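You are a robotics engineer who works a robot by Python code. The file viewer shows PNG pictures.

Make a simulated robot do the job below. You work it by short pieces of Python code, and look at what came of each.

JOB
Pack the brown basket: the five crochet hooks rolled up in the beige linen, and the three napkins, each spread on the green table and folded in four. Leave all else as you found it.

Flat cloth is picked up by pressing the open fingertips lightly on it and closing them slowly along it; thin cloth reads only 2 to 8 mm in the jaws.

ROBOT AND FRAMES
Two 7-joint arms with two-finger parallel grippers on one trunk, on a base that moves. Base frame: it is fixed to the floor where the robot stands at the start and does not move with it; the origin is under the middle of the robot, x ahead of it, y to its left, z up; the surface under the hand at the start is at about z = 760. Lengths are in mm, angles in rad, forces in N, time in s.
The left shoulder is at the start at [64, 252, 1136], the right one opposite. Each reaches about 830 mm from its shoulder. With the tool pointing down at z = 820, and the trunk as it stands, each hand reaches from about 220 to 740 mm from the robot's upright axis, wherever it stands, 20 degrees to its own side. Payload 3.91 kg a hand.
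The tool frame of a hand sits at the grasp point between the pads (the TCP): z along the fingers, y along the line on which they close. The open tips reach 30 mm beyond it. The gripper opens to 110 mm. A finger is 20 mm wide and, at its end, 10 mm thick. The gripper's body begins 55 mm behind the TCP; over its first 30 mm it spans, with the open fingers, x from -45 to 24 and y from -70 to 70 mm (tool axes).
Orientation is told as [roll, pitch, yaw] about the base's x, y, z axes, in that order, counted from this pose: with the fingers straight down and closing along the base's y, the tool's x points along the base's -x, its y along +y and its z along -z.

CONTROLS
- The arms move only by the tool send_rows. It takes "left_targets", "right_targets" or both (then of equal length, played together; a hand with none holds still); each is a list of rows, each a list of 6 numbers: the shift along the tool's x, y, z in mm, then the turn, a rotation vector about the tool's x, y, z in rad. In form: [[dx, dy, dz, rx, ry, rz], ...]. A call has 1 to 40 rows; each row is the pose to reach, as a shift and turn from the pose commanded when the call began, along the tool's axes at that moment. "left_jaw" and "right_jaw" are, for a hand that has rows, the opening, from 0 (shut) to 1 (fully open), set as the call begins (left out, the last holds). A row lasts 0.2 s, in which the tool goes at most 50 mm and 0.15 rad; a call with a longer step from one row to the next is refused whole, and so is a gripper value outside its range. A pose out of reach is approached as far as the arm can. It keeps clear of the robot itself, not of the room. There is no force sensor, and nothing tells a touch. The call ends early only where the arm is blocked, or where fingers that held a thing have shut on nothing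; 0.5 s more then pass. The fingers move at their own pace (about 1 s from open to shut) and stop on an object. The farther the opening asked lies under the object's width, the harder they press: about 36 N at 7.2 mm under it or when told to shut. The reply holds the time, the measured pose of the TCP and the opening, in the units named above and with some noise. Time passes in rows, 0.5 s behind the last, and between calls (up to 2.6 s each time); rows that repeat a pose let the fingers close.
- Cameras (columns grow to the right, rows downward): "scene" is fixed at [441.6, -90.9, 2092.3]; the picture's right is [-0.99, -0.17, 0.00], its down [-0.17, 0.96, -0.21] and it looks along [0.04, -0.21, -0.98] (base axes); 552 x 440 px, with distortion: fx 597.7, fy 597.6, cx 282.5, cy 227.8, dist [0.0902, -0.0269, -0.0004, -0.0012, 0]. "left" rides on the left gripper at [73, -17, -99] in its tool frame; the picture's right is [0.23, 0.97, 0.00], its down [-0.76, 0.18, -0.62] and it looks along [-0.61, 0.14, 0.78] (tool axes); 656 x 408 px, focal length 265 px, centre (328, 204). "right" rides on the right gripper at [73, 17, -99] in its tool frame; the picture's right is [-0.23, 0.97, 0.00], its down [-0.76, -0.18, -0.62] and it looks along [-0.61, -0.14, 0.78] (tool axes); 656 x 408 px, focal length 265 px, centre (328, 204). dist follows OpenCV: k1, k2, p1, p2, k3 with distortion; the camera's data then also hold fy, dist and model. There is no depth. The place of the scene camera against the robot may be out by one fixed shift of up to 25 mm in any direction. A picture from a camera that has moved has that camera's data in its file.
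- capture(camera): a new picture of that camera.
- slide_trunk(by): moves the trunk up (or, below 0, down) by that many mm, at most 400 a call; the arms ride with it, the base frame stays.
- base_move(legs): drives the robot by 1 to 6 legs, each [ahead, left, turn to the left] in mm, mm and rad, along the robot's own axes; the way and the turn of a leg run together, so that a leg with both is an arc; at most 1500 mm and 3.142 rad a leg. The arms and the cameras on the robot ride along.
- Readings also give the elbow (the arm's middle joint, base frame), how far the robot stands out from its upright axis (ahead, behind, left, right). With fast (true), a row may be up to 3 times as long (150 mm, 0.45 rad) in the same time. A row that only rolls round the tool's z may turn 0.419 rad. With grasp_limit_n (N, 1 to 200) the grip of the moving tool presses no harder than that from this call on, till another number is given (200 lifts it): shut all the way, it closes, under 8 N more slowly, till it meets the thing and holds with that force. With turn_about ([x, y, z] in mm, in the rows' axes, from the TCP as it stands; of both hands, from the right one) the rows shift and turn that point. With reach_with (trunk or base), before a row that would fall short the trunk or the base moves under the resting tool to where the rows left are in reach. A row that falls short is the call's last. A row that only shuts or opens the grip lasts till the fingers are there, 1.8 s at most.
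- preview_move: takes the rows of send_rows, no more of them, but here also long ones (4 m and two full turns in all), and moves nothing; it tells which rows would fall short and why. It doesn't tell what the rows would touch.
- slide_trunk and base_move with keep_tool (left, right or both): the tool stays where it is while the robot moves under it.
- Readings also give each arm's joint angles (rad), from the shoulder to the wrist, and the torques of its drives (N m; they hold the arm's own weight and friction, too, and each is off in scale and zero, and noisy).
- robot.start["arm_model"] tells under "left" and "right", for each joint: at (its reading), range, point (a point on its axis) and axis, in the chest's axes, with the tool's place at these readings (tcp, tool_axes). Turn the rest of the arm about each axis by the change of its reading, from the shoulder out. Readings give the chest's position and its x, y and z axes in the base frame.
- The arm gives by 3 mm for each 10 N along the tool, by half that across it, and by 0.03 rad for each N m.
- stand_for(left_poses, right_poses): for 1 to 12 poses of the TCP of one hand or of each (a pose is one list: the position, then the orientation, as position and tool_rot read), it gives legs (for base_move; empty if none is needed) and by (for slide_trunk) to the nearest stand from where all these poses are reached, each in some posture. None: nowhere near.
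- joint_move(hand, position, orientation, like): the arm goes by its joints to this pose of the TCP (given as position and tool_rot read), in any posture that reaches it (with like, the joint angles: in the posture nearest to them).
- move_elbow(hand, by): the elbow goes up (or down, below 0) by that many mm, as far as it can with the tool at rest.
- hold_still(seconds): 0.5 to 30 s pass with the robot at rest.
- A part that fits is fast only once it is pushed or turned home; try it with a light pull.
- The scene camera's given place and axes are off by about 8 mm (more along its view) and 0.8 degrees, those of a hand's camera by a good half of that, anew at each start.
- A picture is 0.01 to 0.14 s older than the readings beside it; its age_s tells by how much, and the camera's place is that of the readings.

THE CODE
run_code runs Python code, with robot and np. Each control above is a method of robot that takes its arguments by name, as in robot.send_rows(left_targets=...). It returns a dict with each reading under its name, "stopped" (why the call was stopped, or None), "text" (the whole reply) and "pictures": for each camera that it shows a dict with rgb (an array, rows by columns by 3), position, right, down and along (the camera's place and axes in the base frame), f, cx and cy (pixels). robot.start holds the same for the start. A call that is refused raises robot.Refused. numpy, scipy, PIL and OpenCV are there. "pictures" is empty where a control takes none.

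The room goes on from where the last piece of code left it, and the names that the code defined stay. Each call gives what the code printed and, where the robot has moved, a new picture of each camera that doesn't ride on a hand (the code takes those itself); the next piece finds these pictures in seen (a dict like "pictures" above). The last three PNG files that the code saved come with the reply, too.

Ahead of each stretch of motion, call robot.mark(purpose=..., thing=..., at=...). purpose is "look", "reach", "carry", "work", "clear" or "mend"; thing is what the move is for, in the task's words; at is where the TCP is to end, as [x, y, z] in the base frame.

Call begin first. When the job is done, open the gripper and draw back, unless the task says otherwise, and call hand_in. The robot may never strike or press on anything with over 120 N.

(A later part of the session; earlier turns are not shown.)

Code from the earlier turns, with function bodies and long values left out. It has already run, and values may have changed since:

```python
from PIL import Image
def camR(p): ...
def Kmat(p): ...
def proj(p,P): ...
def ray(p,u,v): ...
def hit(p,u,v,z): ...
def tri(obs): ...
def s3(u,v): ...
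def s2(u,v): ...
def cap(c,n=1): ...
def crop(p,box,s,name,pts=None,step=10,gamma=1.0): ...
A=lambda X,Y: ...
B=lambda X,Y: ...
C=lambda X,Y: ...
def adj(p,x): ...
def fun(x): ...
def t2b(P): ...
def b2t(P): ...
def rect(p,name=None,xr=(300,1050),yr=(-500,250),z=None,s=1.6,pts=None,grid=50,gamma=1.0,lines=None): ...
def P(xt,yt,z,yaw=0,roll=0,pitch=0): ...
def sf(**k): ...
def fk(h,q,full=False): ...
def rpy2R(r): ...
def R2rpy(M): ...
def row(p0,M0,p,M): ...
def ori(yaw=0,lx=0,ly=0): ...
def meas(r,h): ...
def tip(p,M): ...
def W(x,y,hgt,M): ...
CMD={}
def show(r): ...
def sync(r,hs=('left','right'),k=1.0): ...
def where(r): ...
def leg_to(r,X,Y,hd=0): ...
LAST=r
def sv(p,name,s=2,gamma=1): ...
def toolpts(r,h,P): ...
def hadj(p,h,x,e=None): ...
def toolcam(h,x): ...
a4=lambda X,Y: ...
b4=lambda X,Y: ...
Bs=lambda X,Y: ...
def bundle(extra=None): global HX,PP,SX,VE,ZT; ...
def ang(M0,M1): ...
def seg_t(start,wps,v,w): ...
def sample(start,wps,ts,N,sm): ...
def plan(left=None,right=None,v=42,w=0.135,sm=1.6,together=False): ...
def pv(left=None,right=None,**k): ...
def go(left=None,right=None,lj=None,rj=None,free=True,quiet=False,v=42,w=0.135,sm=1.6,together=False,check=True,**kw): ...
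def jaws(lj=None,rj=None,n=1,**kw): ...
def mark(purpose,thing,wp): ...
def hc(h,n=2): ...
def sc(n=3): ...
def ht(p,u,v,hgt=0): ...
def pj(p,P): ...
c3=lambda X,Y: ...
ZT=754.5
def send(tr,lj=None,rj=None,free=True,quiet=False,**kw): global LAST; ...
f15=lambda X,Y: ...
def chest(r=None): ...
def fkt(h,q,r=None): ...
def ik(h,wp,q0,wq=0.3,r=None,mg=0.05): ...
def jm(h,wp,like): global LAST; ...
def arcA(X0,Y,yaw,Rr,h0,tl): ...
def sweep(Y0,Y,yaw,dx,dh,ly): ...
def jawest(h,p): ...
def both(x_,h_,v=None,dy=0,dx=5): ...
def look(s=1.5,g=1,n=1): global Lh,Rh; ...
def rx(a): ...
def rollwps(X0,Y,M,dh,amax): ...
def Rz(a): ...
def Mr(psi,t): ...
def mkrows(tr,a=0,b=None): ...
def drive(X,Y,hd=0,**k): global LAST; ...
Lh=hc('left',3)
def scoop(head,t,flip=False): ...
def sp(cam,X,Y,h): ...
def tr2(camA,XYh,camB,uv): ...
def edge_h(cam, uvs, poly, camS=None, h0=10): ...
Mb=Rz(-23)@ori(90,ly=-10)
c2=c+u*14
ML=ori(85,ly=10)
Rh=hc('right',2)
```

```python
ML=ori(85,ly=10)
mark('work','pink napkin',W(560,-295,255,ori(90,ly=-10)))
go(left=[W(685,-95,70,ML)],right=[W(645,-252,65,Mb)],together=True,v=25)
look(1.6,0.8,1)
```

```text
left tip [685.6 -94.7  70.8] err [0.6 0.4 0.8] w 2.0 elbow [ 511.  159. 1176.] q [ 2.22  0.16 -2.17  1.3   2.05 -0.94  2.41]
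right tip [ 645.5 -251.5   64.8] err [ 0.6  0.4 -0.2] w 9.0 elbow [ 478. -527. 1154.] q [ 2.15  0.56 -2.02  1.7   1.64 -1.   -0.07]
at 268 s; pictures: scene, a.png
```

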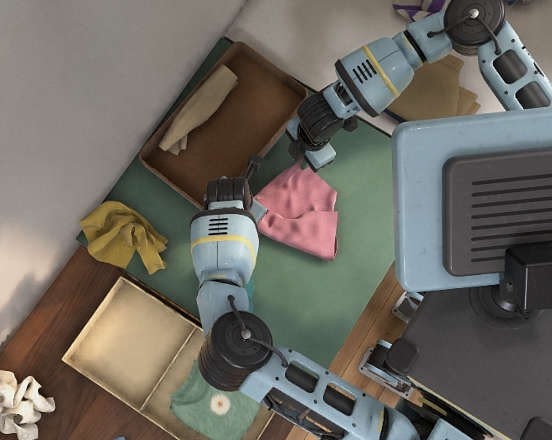

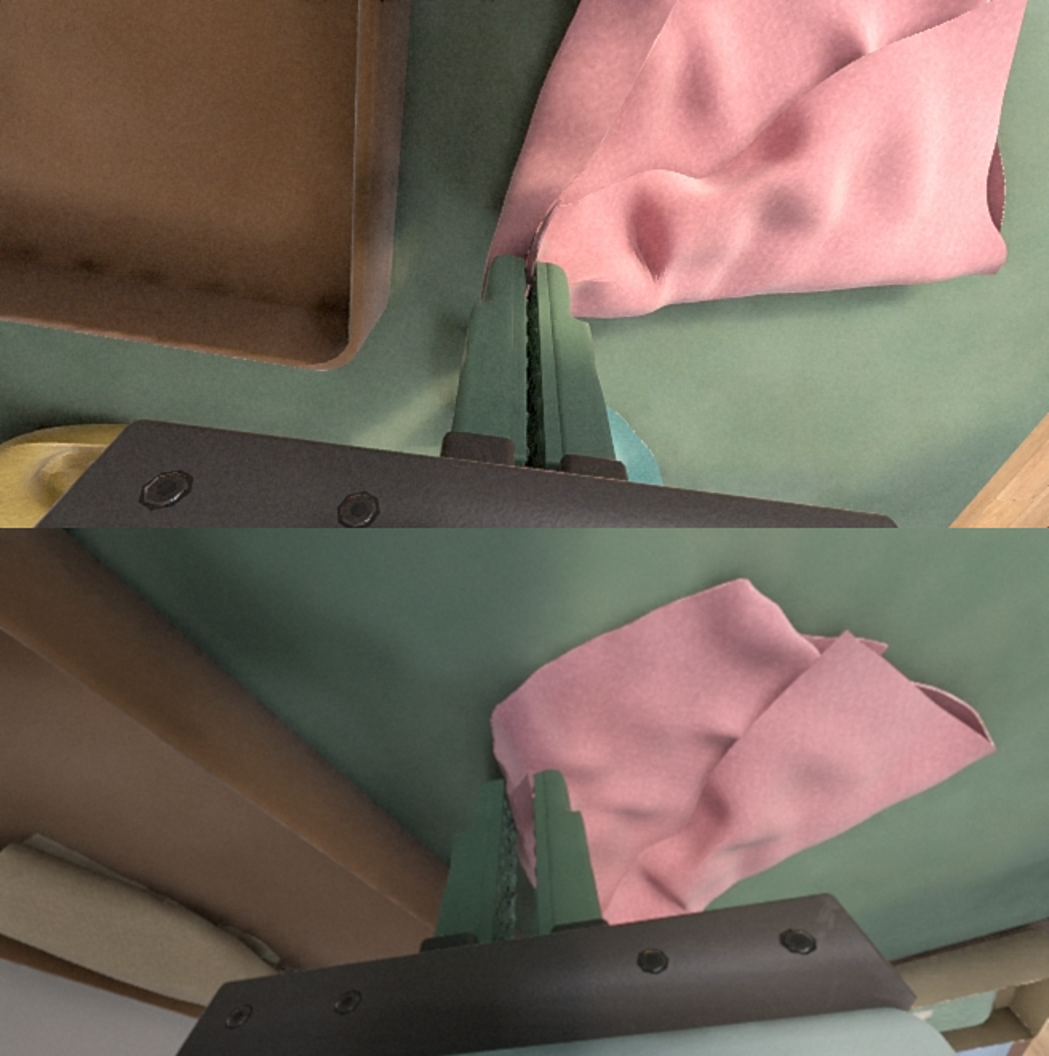

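```python
ML=ori(90,ly=10); MR=ori(90,ly=-10)
mark('work','pink napkin',W(500,-302,275,MR))
go(left=[W(600,-110,170,ori(87,ly=10)),W(495,-124,272,ML)],right=[W(590,-280,170,ori(80,ly=-10)),W(500,-302,275,MR)],together=True,v=32)
look(1.6,0.8,1)
```

```text
STOPPED stopped in row 11 (right hand): the held thing left the tool; the commanded pose is now the measured one
left tip [ 495.3 -123.2  271.3] err [ 0.4  0.7 -0.6] w 2.0 elbow [ 428.  195. 1351.] q [ 2.79  0.28 -2.01  2.    2.23 -0.98  2.97]
right tip [ 500.5 -301.5  274.6] err [ 0.5  0.6 -0.3] w 0.0 elbow [ 377. -623. 1245.] q [ 2.58  0.92 -1.81  2.22  2.   -1.38 -0.33]
time_s: 270.6
left_position: [410.9, -300.8, 1055.4]
left_tool_rot: [0.0, 0.171, 1.168]
left_gripper_width: 2.0
left_joint angles: [2.794, 0.278, -2.014, 2.002, 2.234, -0.984, 2.969]
left_joint torques: [12.14, 3.06, 3.76, -4.86, 0.34, 0.26, -0.17]
left_elbow: [469.9, 14.0, 1350.9]
right_position: [342.6, -476.6, 1058.7]
right_tool_rot: [0.002, -0.171, 1.173]
right_gripper_width: 0.0
right_joint angles: [2.58, 0.925, -1.813, 2.218, 2.0, -1.375, -0.328]
right_joint torques: [16.34, -2.4, 4.44, -2.96, 0.02, -0.04, 0.02]
right_elbow: [106.2, -720.0, 1244.9]
left joints allow a turn about the tool's z of: [6.283, -0.175]
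right joints allow a turn about the tool's z of: [3.491, -2.793]
trunk travel left (down, up): [-400.0, 115.0]
robot x, y, heading: [62.7, -157.0, -0.393]
stands out: [440.0, 290.0, 380.0, 570.0]
chest position: [103.1, -175.9, 1145.3]
chest axes: [[0.8231, -0.3444, -0.4515], [0.3859, 0.9225, -0.0002], [0.4166, -0.1741, 0.8923]]
stopped in row 11 (right hand): the held thing left the tool; the commanded pose is now the measured one
Traceback (most recent call last):
  File "code86", line 3, in <module>
    go(left=[W(600,-110,170,ori(87,ly=10)),W(495,-124,272,ML)],right=[W(590,-280,170,ori(80,ly=-10)),W(500,-302,275,MR)],together=True,v=32)
    ~~^^^^^^^^^^^^^^^^^^^^^^^^^^^^^^^^^^^^^^^^^^^^^^^^^^^^^^^^^^^^^^^^^^^^^^^^^^^^^^^^^^^^^^^^^^^^^^^^^^^^^^^^^^^^^^^^^^^^^^^^^^^^^^^^^^^^^^
  File "code13", line 52, in go
    return send(plan(left,right,v,w,sm,together),lj,rj,free,quiet,**kw)
  File "code16", line 13, in send
    show(r); print(r['text']); sync(r,list(tr)); raise RuntimeError('stopped: '+str(r['stopped']))
                                                 ^^^^^^^^^^^^^^^^^^^^^^^^^^^^^^^^^^^^^^^^^^^^^^^^^
RuntimeError: stopped: stopped in row 11 (right hand): the held thing left the tool; the commanded pose is now the measured one
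at 271 s; pictures: scene
```

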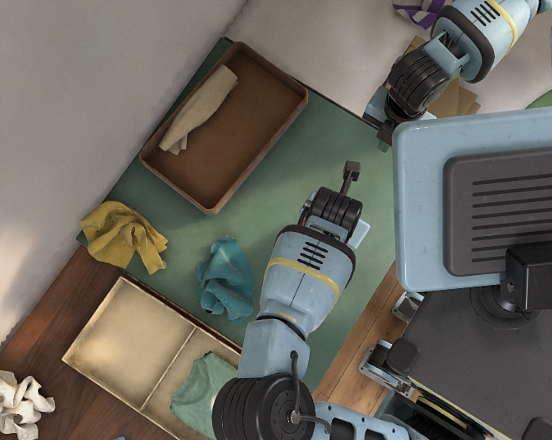

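```python
look(1.6,0.8,2)
sv(Rh,'b.png',1.6,0.8)
```

```text
at 275 s; pictures: a.png, b.png
```

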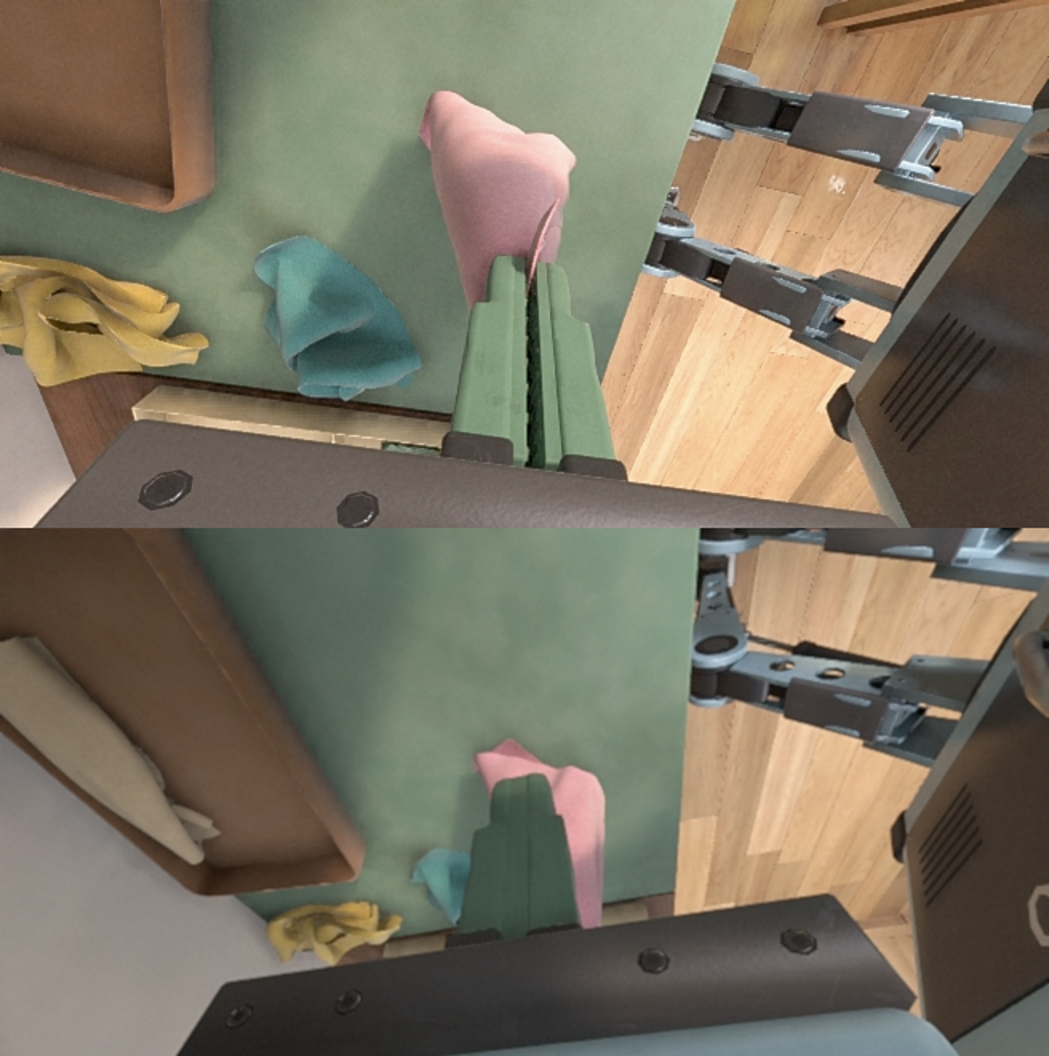

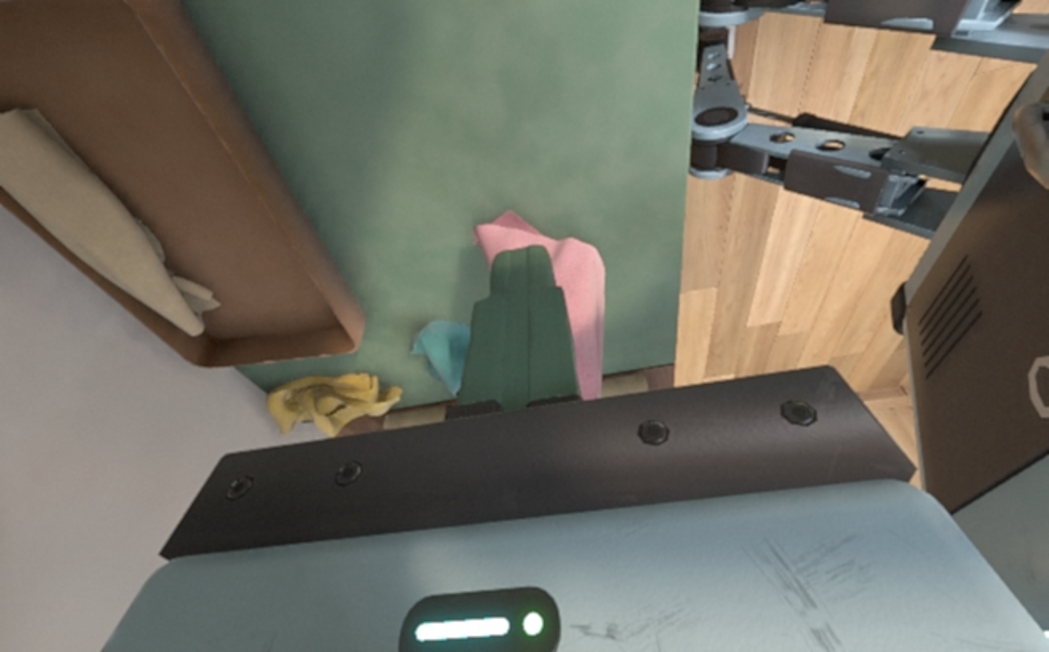

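```python
Ms=scoop(80,70)
wp=W(478,-255,115,Ms)
print(pv(None,[W(490,-290,190,Rz(50)@scoop(80,35)),wp]))
mark('mend','pink napkin',wp)
go(right=[W(490,-290,190,Rz(50)@scoop(80,35)),wp],rj=50,grasp_limit_n=25)
look(1.6,0.8,2)
sv(Rh,'b.png',1.6,0.8)
```

```text
17 rows: every row is in reach
True
left tip [ 495.4 -123.5  271.5] err [ 0.  -0.3  0.2] w 2.0 elbow [ 428.  195. 1352.] q [ 2.79  0.28 -2.02  2.    2.23 -0.98  2.97]
right tip [ 477.8 -255.6  114.5] err [-0.2 -0.6 -0.6] w 49.8 elbow [ 285. -687. 1080.] q [ 1.58  1.3  -1.78  2.24  2.75 -0.32 -0.26]
at 279 s; pictures: scene, a.png, b.png
```

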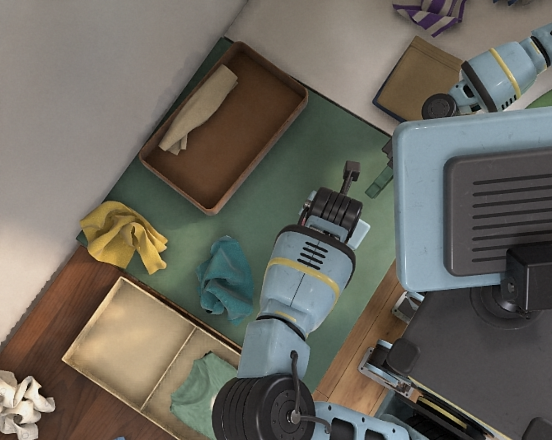

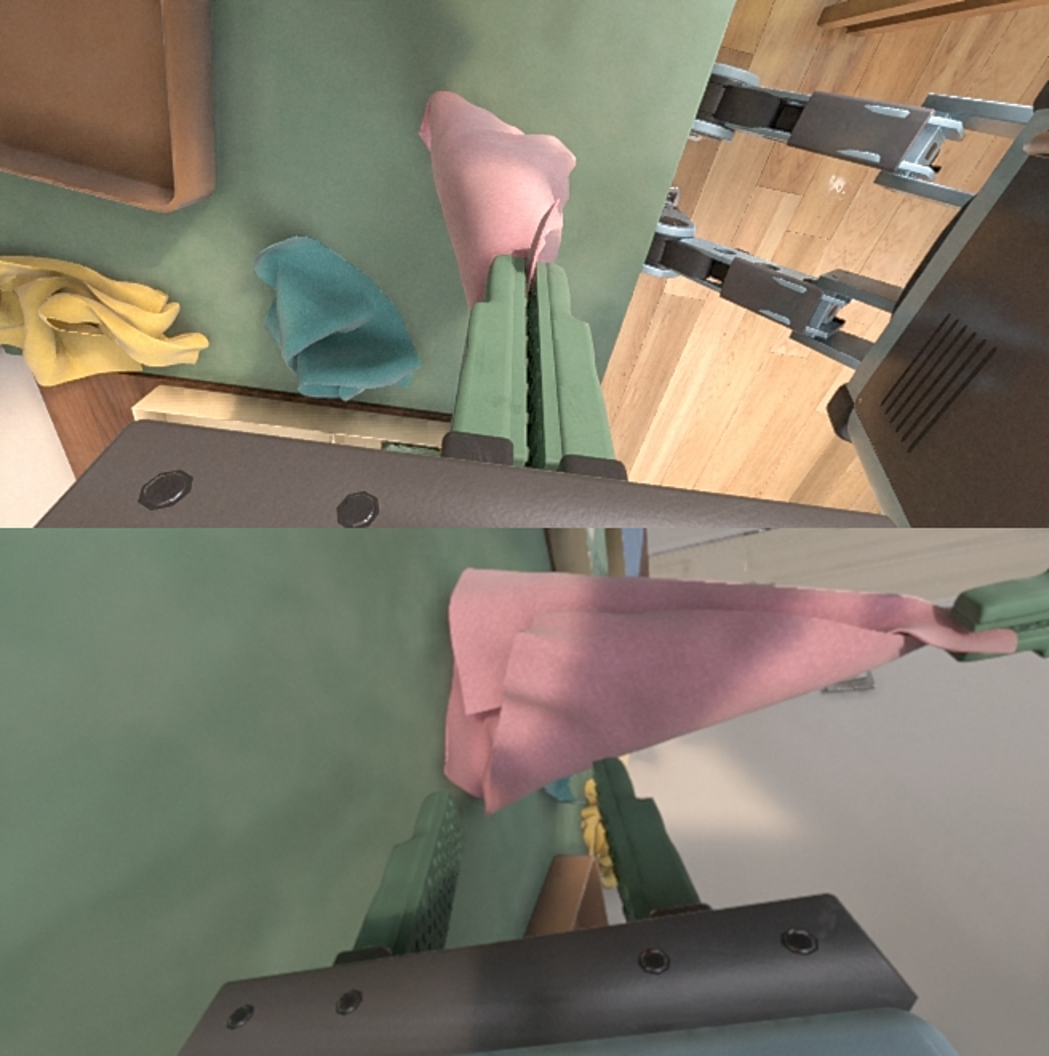

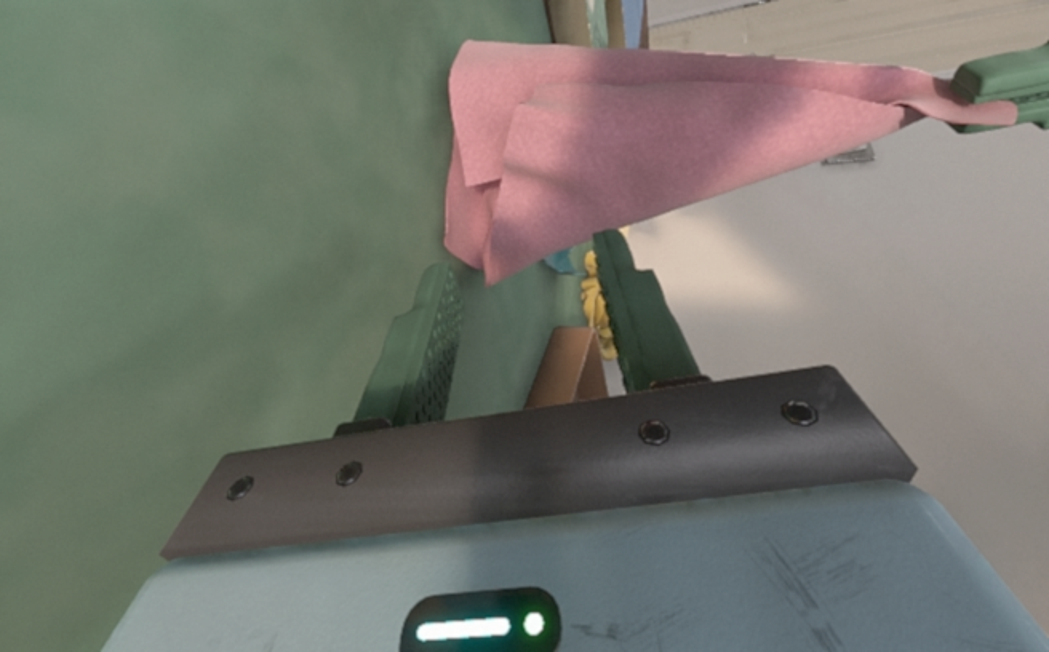

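```python
def cropR(cam,box,s,name,gamma=0.8,k=1):
    crop(cam,box,s,name,gamma=gamma)
    im=Image.open(name).rotate(90*k,expand=True); im.save(name)
cropR(Rh,(260,10,656,200),3,'a.png')
crop(Rh,(265,15,385,190),6,'b.png',gamma=0.8)
crop(Lh,(250,45,380,200),7,'c.png',gamma=0.8)
```

```text
at 279 s; pictures: a.png, b.png, c.png
```

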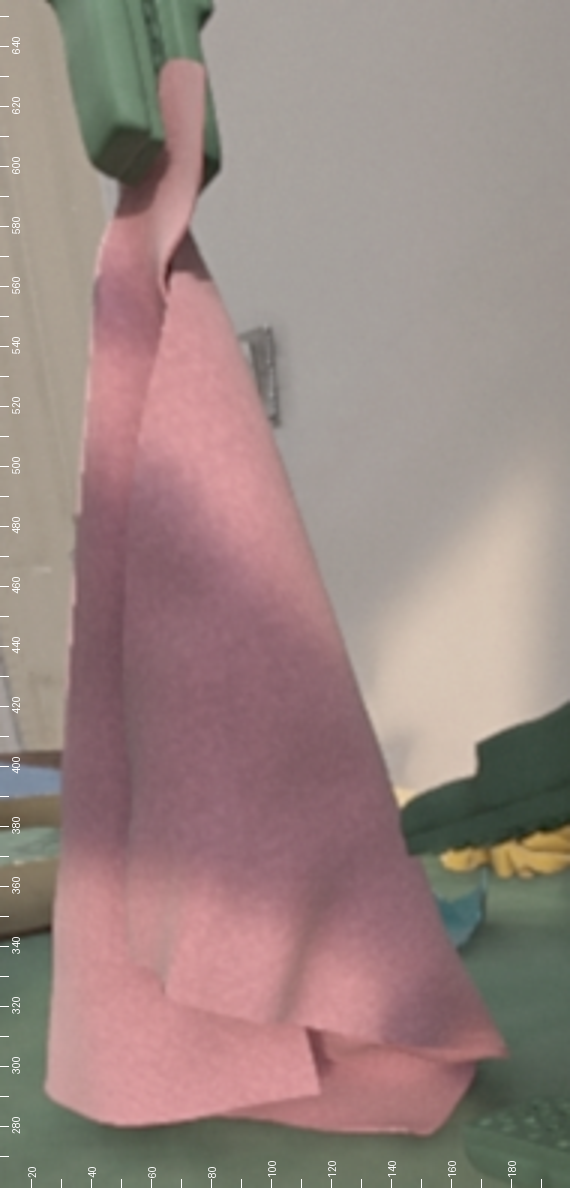

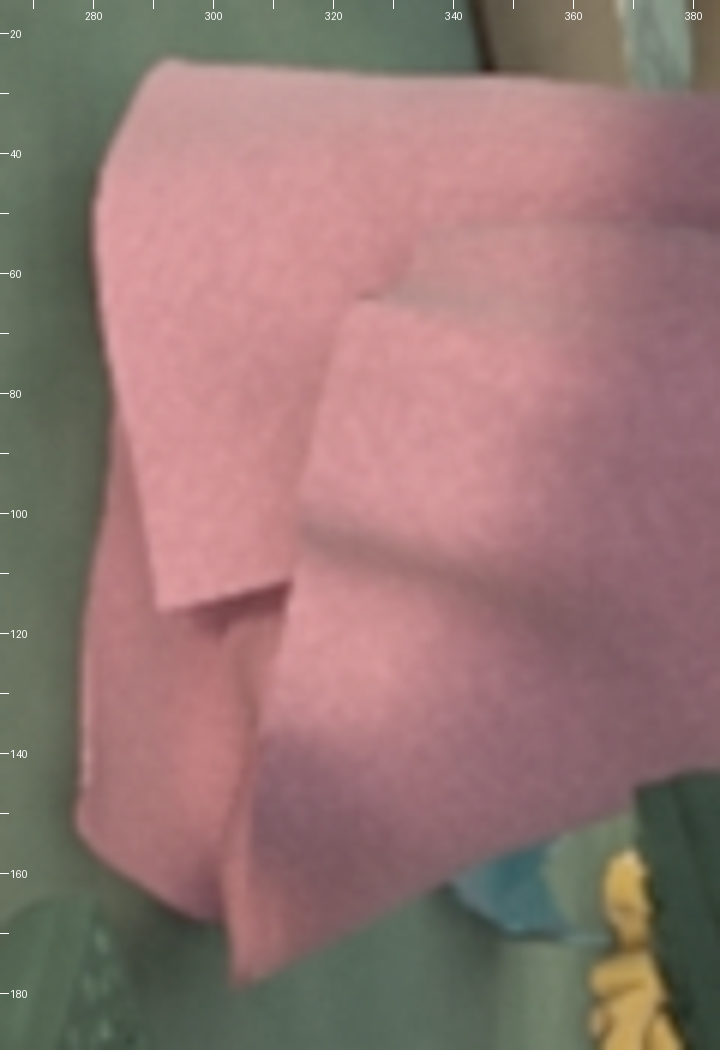

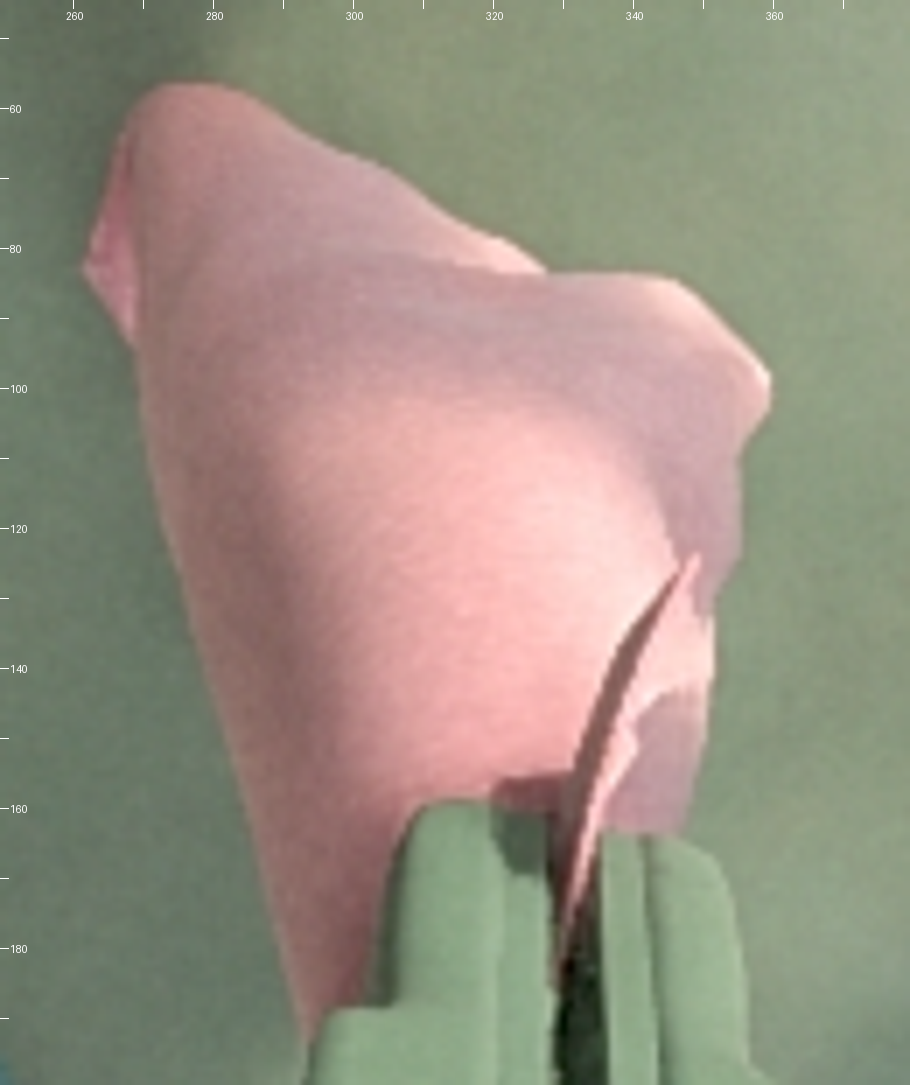

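```python
def T2(a,b):
    r=tri([a,b]); return np.round(b2t(r[0])-[0,0,ZT],1),np.round(r[1][0],1)
for nm,uvR,cands in [('Bfold',(303,178),[(269,60),(275,56),(283,57)]),('B',(324,64),[(360,100),(347,85),(355,110)]),('Bhem',(335,53),[(360,100),(355,110)]),('crease',(314,102),[(328,83),(320,78),(347,85)]),('back',(278,152),[(262,83),(268,63)]),('back2',(301,168),[(262,83),(268,63)]),('Acorner',(635,76),[(349,124)])]:
    for c_ in cands: print(nm,c_,T2((Rh,*uvR),(Lh,*c_)))
print(b2t(Rh['position'])-[0,0,ZT], b2t(Lh['position'])-[0,0,ZT])
for h in (20,30,40,50,60,70): print(h,ht(Rh,291,116,h),ht(Rh,292,25,h),ht(Rh,280,50,h),ht(Rh,278,152,h))
```

```text
Bfold (269, 60) (array([ 571.7, -164.1,   26.3]), np.float64(2.9))
Bfold (275, 56) (array([ 564.7, -170.5,   31.4]), np.float64(3.4))
Bfold (283, 57) (array([ 557. , -173.7,   35.5]), np.float64(6.6))
B (360, 100) (array([ 458.7, -147.1,   82.4]), np.float64(2.4))
B (347, 85) (array([ 467.1, -154.7,   82.4]), np.float64(8.3))
B (355, 110) (array([ 461.9, -135.5,   77.7]), np.float64(3.6))
Bhem (360, 100) (array([ 456.6, -146.3,   92.1]), np.float64(1.7))
Bhem (355, 110) (array([ 459.5, -134.9,   87.9]), np.float64(0.7))
crease (328, 83) (array([ 492.5, -153.2,   64. ]), np.float64(2.6))
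crease (320, 78) (array([ 498. , -153.9,   62.9]), np.float64(7.8))
crease (347, 85) (array([ 478.8, -160.7,   71.4]), np.float64(6.1))
back (262, 83) (array([ 578.7, -123.8,  -29. ]), np.float64(7.8))
back (268, 63) (array([ 564.9, -149.6,   -8.5]), np.float64(13.2))
back2 (262, 83) (array([ 581.6, -134.9,    8. ]), np.float64(3.9))
back2 (268, 63) (array([ 569.4, -157.2,   22.3]), np.float64(2.2))
Acorner (349, 124) (array([ 493.3, -154.5,  278. ]), np.float64(1.0))
[ 381.3  -358.55  176.16] [ 511.13 -176.74  400.46]
20 [ 514.86 -130.29   20.  ] [449.12 -62.86  20.  ] [ 457.83 -103.46   20.  ] [ 526.34 -176.93   20.  ]
30 [ 506.31 -144.9    30.  ] [444.78 -81.8   30.  ] [ 452.93 -119.79   30.  ] [ 517.06 -188.56   30.  ]
40 [ 497.76 -159.52   40.  ] [ 440.43 -100.73   40.  ] [ 448.03 -136.13   40.  ] [ 507.77 -200.19   40.  ]
50 [ 489.2  -174.14   50.  ] [ 436.09 -119.67   50.  ] [ 443.13 -152.46   50.  ] [ 498.48 -211.82   50.  ]
60 [ 480.65 -188.76   60.  ] [ 431.75 -138.6    60.  ] [ 438.23 -168.8    60.  ] [ 489.19 -223.45   60.  ]
70 [ 472.1  -203.37   70.  ] [ 427.41 -157.54   70.  ] [ 433.33 -185.14   70.  ] [ 479.91 -235.08   70.  ]
at 279 s; pictures: none, as the robot has not moved
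```

```python
MLh=ori(105,ly=10)
Mg=Rz(8)@ori(0,lx=-55)
Lw=[W(500,-124,320,ori(90,ly=10)),W(640,-160,335,MLh)]
Rw=[W(470,-290,140,Rz(-20)@scoop(80,55)),W(525,-222,150,Mg)]
print(pv(Lw,Rw))
from scipy.spatial.transform import Rotation as Rot
print(np.degrees(Rot.from_matrix(Mg.T@CMD['right'][1]).magnitude()))
print(np.round(CMD['right'][1],2)); print(np.round(Mg,2))
print(ik('left',Lw[-1],np.array(LAST['left_joint angles'])) , ik('right',Rw[-1],np.array(LAST['right_joint angles'])))
```

```text
15 rows: right hand would fall short: row 4, 5, 6, 7, 8, 9, 10, 11, 12, 13, 14, 15 (row 4: joint 4 at its end (1 is at the shoulder); short by 4.0 mm and 0.035 rad; the last pose is in reach with the trunk moved by 50.0 mm; with reach_with the robot looks for a place from which the rows are in reach)
False
81.23324044693011
[[-0.98  0.06  0.16]
 [ 0.17  0.34  0.93]
 [ 0.    0.94 -0.34]]
[[-0.57 -0.14  0.81]
 [-0.08  0.99  0.11]
 [-0.82  0.   -0.57]]
(array([ 2.66,  0.08, -1.99,  1.27,  2.37, -1.31,  2.83]), np.float64(0.0008872968014842729)) (array([ 0.34, -0.13, -0.63,  2.46,  2.57,  1.51, -2.95]), np.float64(32.580639628729976))
at 279 s; pictures: scene
```

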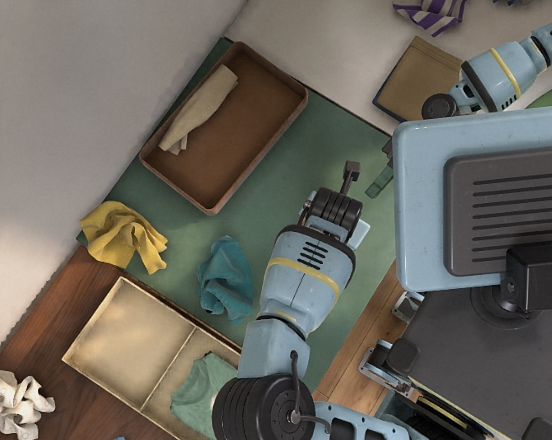

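```python
for (ax,ay,ah,yawL,hd,ln) in [(670,-110,340,105,8,55),(670,-100,340,112,15,50),(680,-90,380,112,15,50)]:
    MLh=ori(yawL,ly=10)
    Mg=Rz(hd)@ori(0,lx=-ln)
    a=np.radians(yawL-90); rel=np.array([-42*np.cos(a)+17*np.sin(a),-42*np.sin(a)-17*np.cos(a)])
    B=np.array([ax+5,ay-6])+rel; d=np.array([np.cos(np.radians(hd)),np.sin(np.radians(hd))])
    Lw=[W(520,-120,320,ori(92,ly=10)),W(ax,ay,ah,MLh)]
    pg=B-d*55
    Rw=[W(530,-240,135,Rz(-25)@scoop(80,52)),W(*pg,ah-178,Mg)]
    print(B,pg); pv(Lw,Rw)
    print(ik('left',Lw[-1],np.array(LAST['left_joint angles'])) , ik('right',Rw[-1],np.array(LAST['right_joint angles'])))
```

```text
[ 638.83 -143.29] [ 584.37 -150.95]
15 rows: every row is in reach
(array([ 2.64,  0.16, -2.02,  1.23,  2.35, -1.36,  2.72]), np.float64(0.0009803185543354603)) (array([ 0.81,  0.08, -0.86,  2.31,  2.81,  1.74, -2.52]), np.float64(0.005353270582556414))
[ 642.43 -137.5 ] [ 589.3  -151.73]
15 rows: every row is in reach
(array([ 2.66,  0.18, -2.04,  1.25,  2.36, -1.35,  2.83]), np.float64(0.0008989896397261153)) (array([ 0.64, -0.16, -0.62,  2.31,  2.81,  1.69, -2.95]), np.float64(4.474857922258745))
[ 652.43 -127.5 ] [ 599.3  -141.73]
15 rows: every row is in reach
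(array([ 2.68,  0.16, -2.01,  1.13,  2.39, -1.47,  2.77]), np.float64(0.0011702165515926157)) (array([ 2.45,  0.44, -2.52,  2.35,  2.81,  1.03, -0.61]), np.float64(110.1755939517351))
at 279 s; pictures: scene
```

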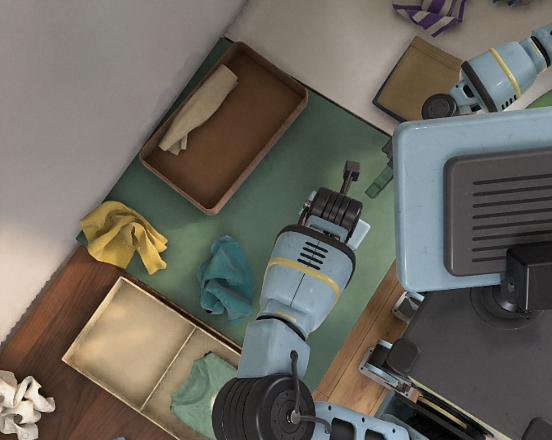

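```python
MLh=ori(110,ly=10)
Mg=Rz(22)@ori(0,lx=-52)
Lw=[W(520,-120,325,ori(92,ly=10)),W(670,-110,340,MLh)]
Rw=[W(510,-245,130,Rz(-20)@scoop(80,58)),W(572,-172,158,Mg)]
mark('mend','pink napkin',Rw[-1])
go(Lw,Rw,rj=36,v=28,together=True)
look(1.6,0.8,2)
sv(Rh,'b.png',1.6,0.8)
Image.open('b.png').transpose(Image.ROTATE_180).save('b.png')
```

```text
left tip [ 669.6 -110.1  340.4] err [-0.4 -0.1  0.4] w 2.0 elbow [ 460.  156. 1316.] q [ 2.65  0.16 -2.03  1.23  2.36 -1.36  2.81]
right tip [ 571.2 -172.5  158.3] err [-0.8 -0.4  0.3] w 35.8 elbow [ 403. -523.  937.] q [ 1.27  0.55 -1.18  2.42  0.23 -1.6   1.05]
at 288 s; pictures: scene, a.png, b.png
```

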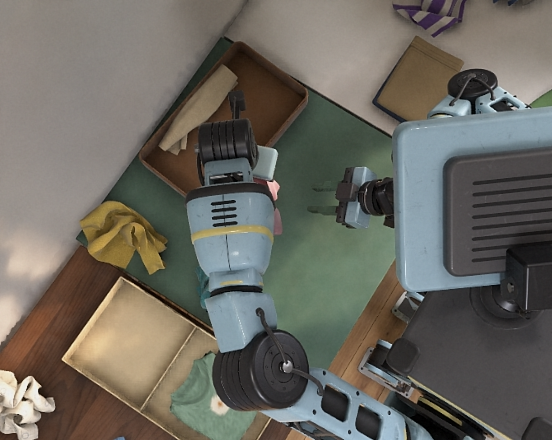

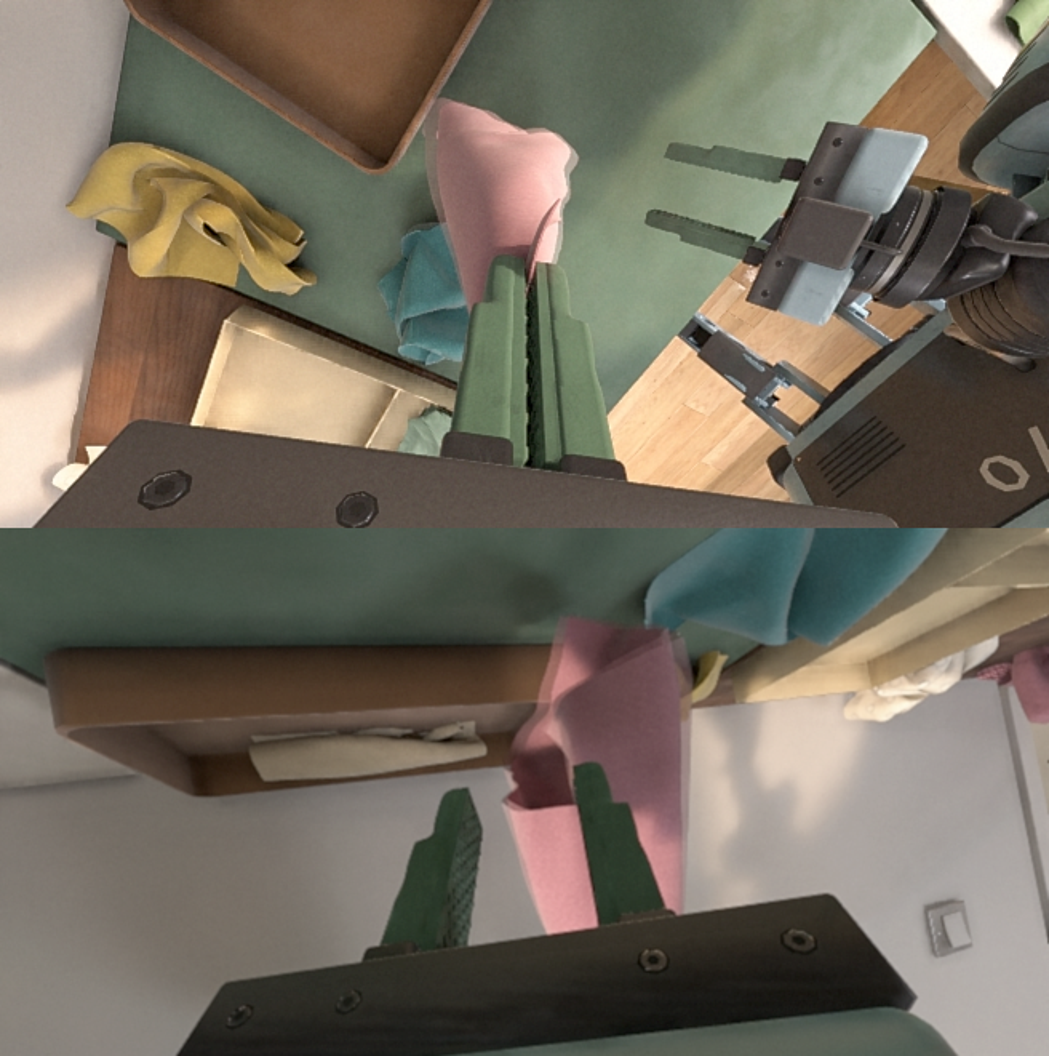

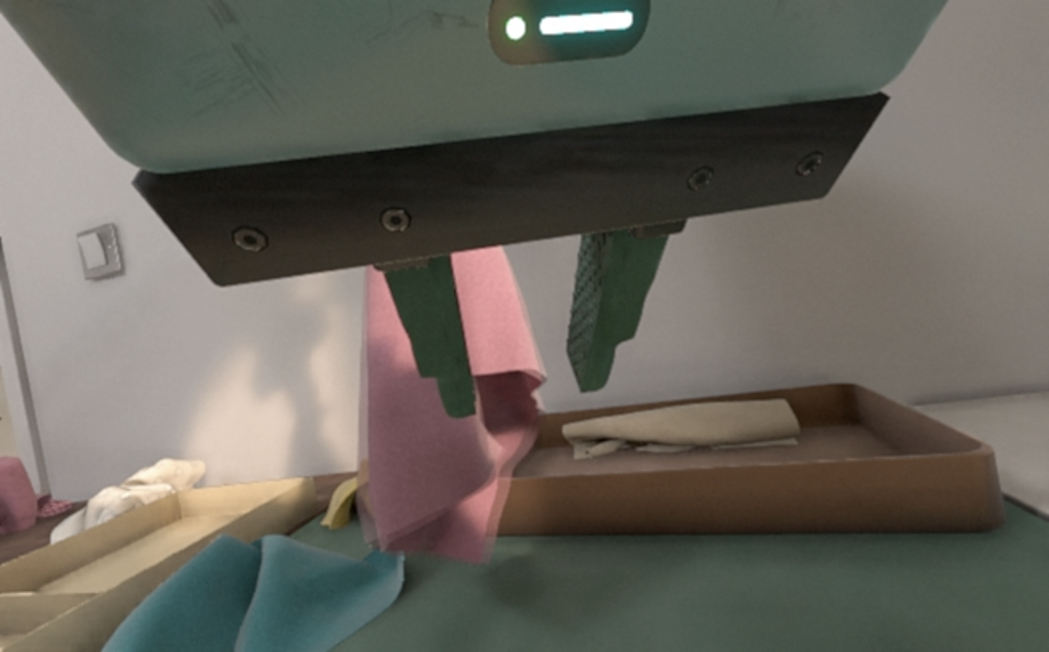

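```python
look(1.6,0.8,1)
crop(Rh,(290,40,450,270),5,'a.png',gamma=0.7)
crop(Lh,(250,45,380,200),7,'c.png',gamma=0.8)
S=sc(1); crop(S,(230,130,350,250),8,'b.png')
print(b2t(Rh['position'])-[0,0,ZT])
```

```text
[ 424.34 -212.41  180.29]
at 289 s; pictures: a.png, c.png, b.png
```

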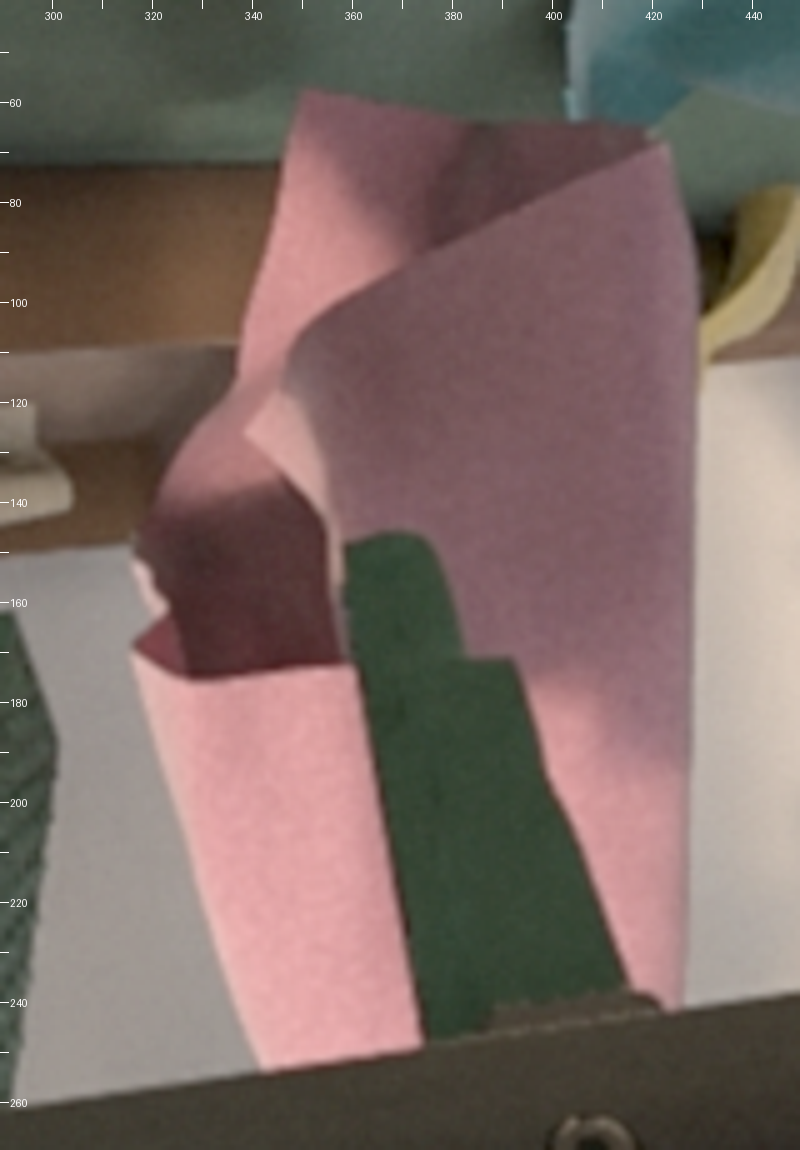

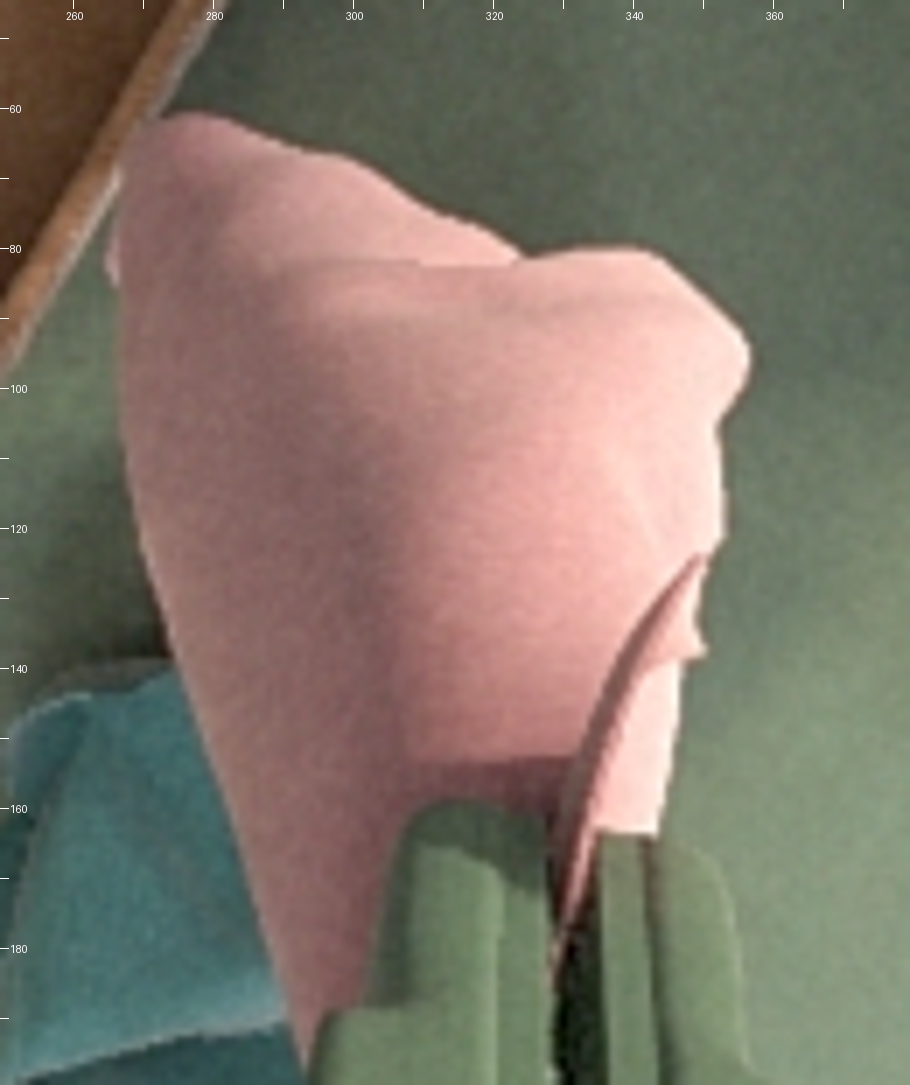

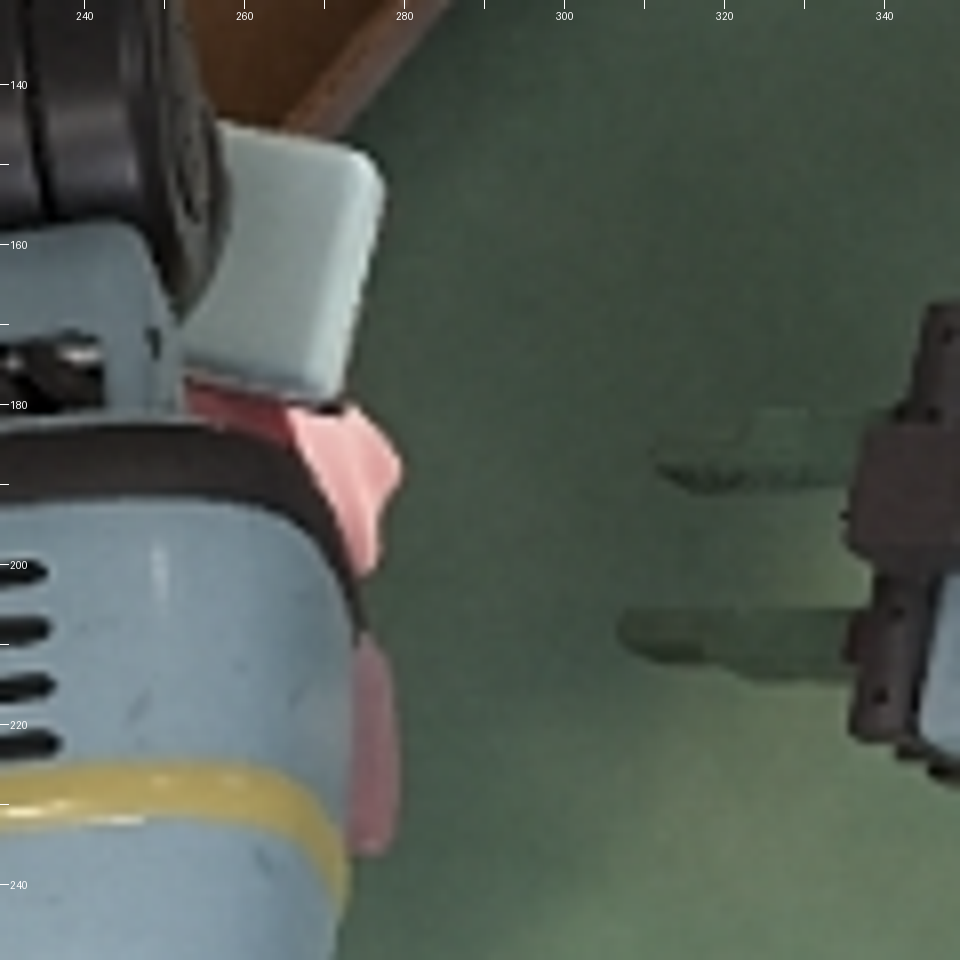

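```python
for i in range(3):
    Lh=hc('left',1); Rh=hc('right',1)
    m=(Rh['rgb'][200,280:440,0].astype(int)-Rh['rgb'][200,280:440,1])>40
    print(np.where(m)[0][[0,-1]]+280)
S=sc(1)
crop(Rh,(290,40,450,270),4,'a.png',gamma=0.7)
crop(Lh,(250,45,380,200),6,'c.png',gamma=0.8)
crop(S,(250,160,330,250),9,'b.png')
```

```text
[326 425]
[326 425]
[326 426]
at 289 s; pictures: a.png, c.png, b.png
```

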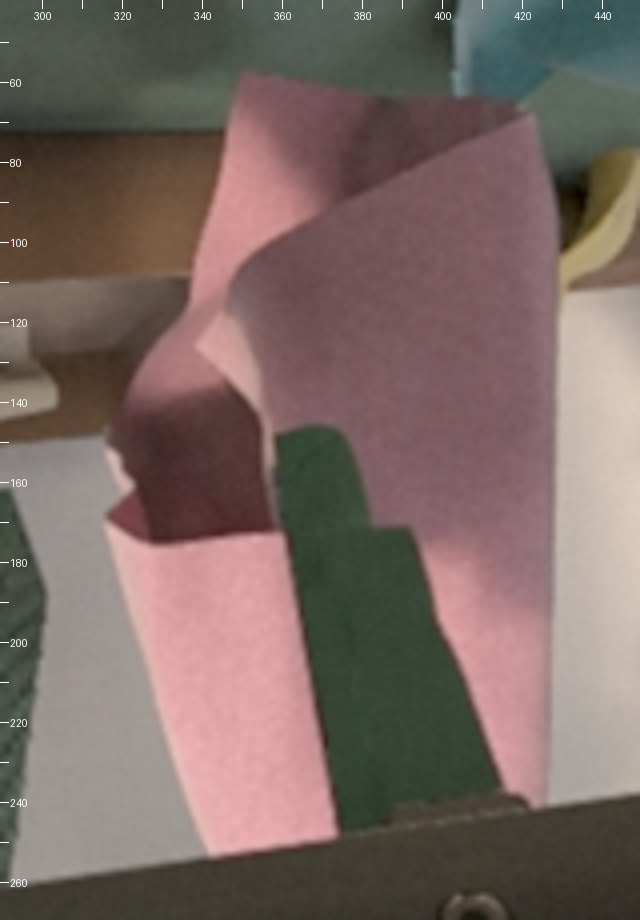

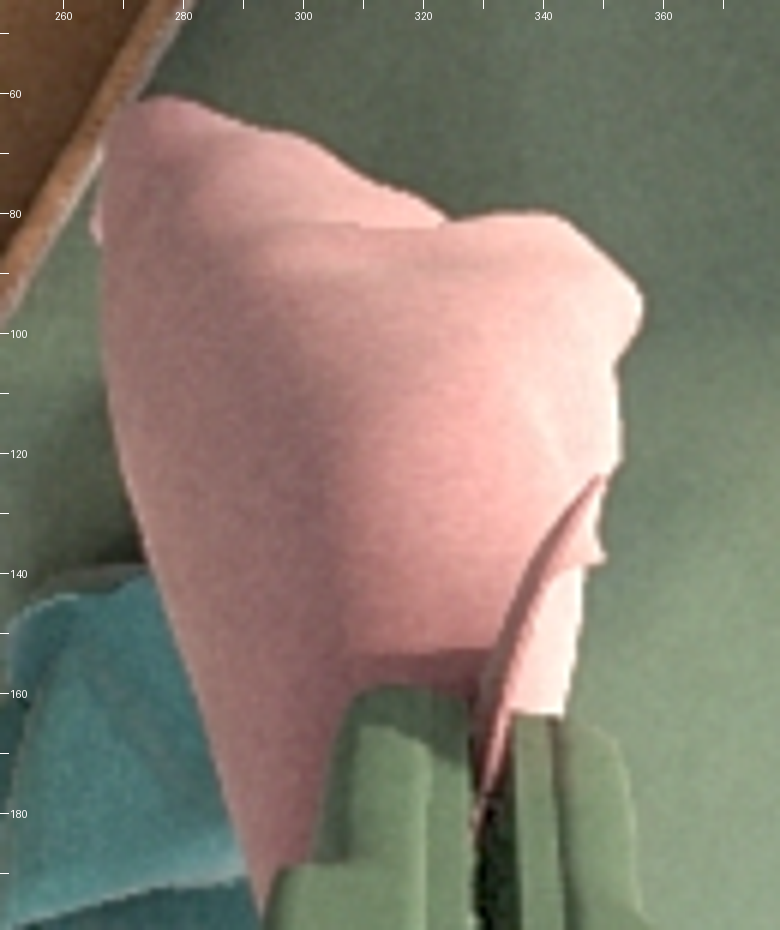

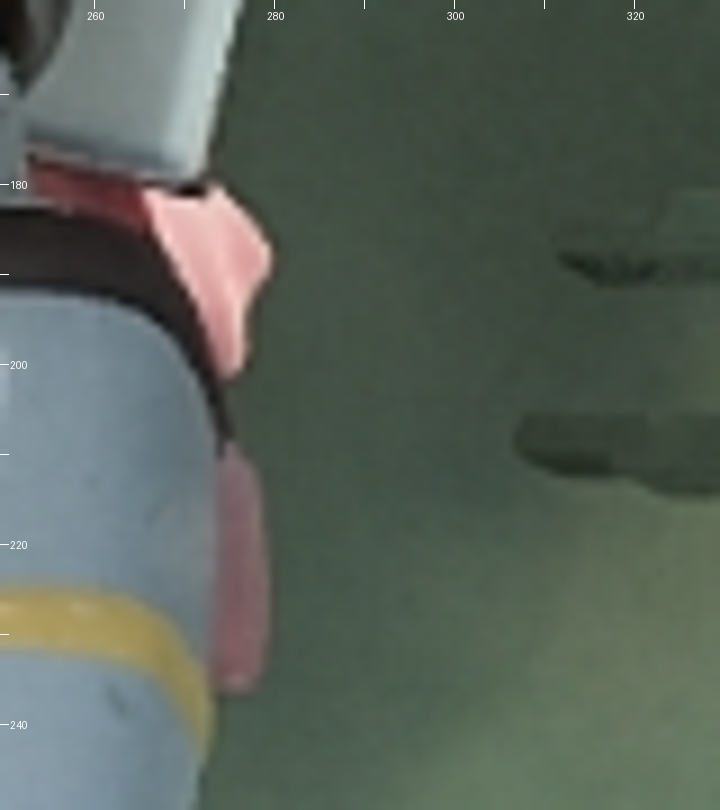

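```python
print('crease',T2((Rh,327,175),(Lh,356,94)),T2((Rh,327,175),(S,279.5,188)))
print('crease2',T2((Rh,316,169),(Lh,342,81)),T2((Rh,316,169),(S,274,180.5)))
for u_ in (358,362,366,370): print('B',u_,T2((Rh,u_,172),(S,276,201)),T2((Rh,u_,172),(Lh,353,122)))
print('Dfold',T2((Rh,422,68),(S,277,236)),T2((Rh,400,77),(S,279.5,225)),T2((Rh,360,97),(S,276,209)))
print('C',T2((Rh,350,57),(Lh,265,82)))
for d in (200,220,240,260,280):
    P=Rh['position']+0
    print(d,[ht(Rh,339,126,h) for h in (100,110,120)]) if d==200 else 0
```

```text
crease (array([ 638. , -152.9,  153.1]), np.float64(2.8)) (array([ 639.8, -153.1,  152.1]), np.float64(2.1))
crease2 (array([ 657.3, -156.3,  143.8]), np.float64(3.4)) (array([ 659.1, -159.8,  143.6]), np.float64(0.4))
B 358 (array([ 631.1, -126.9,  153.9]), np.float64(3.7)) (array([ 625.5, -128. ,  156.3]), np.float64(4.8))
B 362 (array([ 630.4, -125.3,  154.9]), np.float64(2.2)) (array([ 624.9, -126.5,  156.6]), np.float64(3.2))
B 366 (array([ 629.6, -123.7,  155.9]), np.float64(0.7)) (array([ 624.4, -125. ,  156.9]), np.float64(1.6))
B 370 (array([ 628.7, -122.1,  156.9]), np.float64(0.8)) (array([ 623.8, -123.5,  157.2]), np.float64(0.0))
Dfold (array([597.1, -75.5,  86.1]), np.float64(2.7)) (array([603.2, -95.4,  90.9]), np.float64(0.6)) (array([ 628.5, -119.8,   93.7]), np.float64(1.1))
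C (array([735.3, -80.5,  -4.1]), np.float64(6.3))
200 [array([ 678.86, -123.74,  100.  ]), array([ 647.16, -134.79,  110.  ]), array([ 615.46, -145.83,  120.  ])]
at 289 s; pictures: none, as the robot has not moved
```

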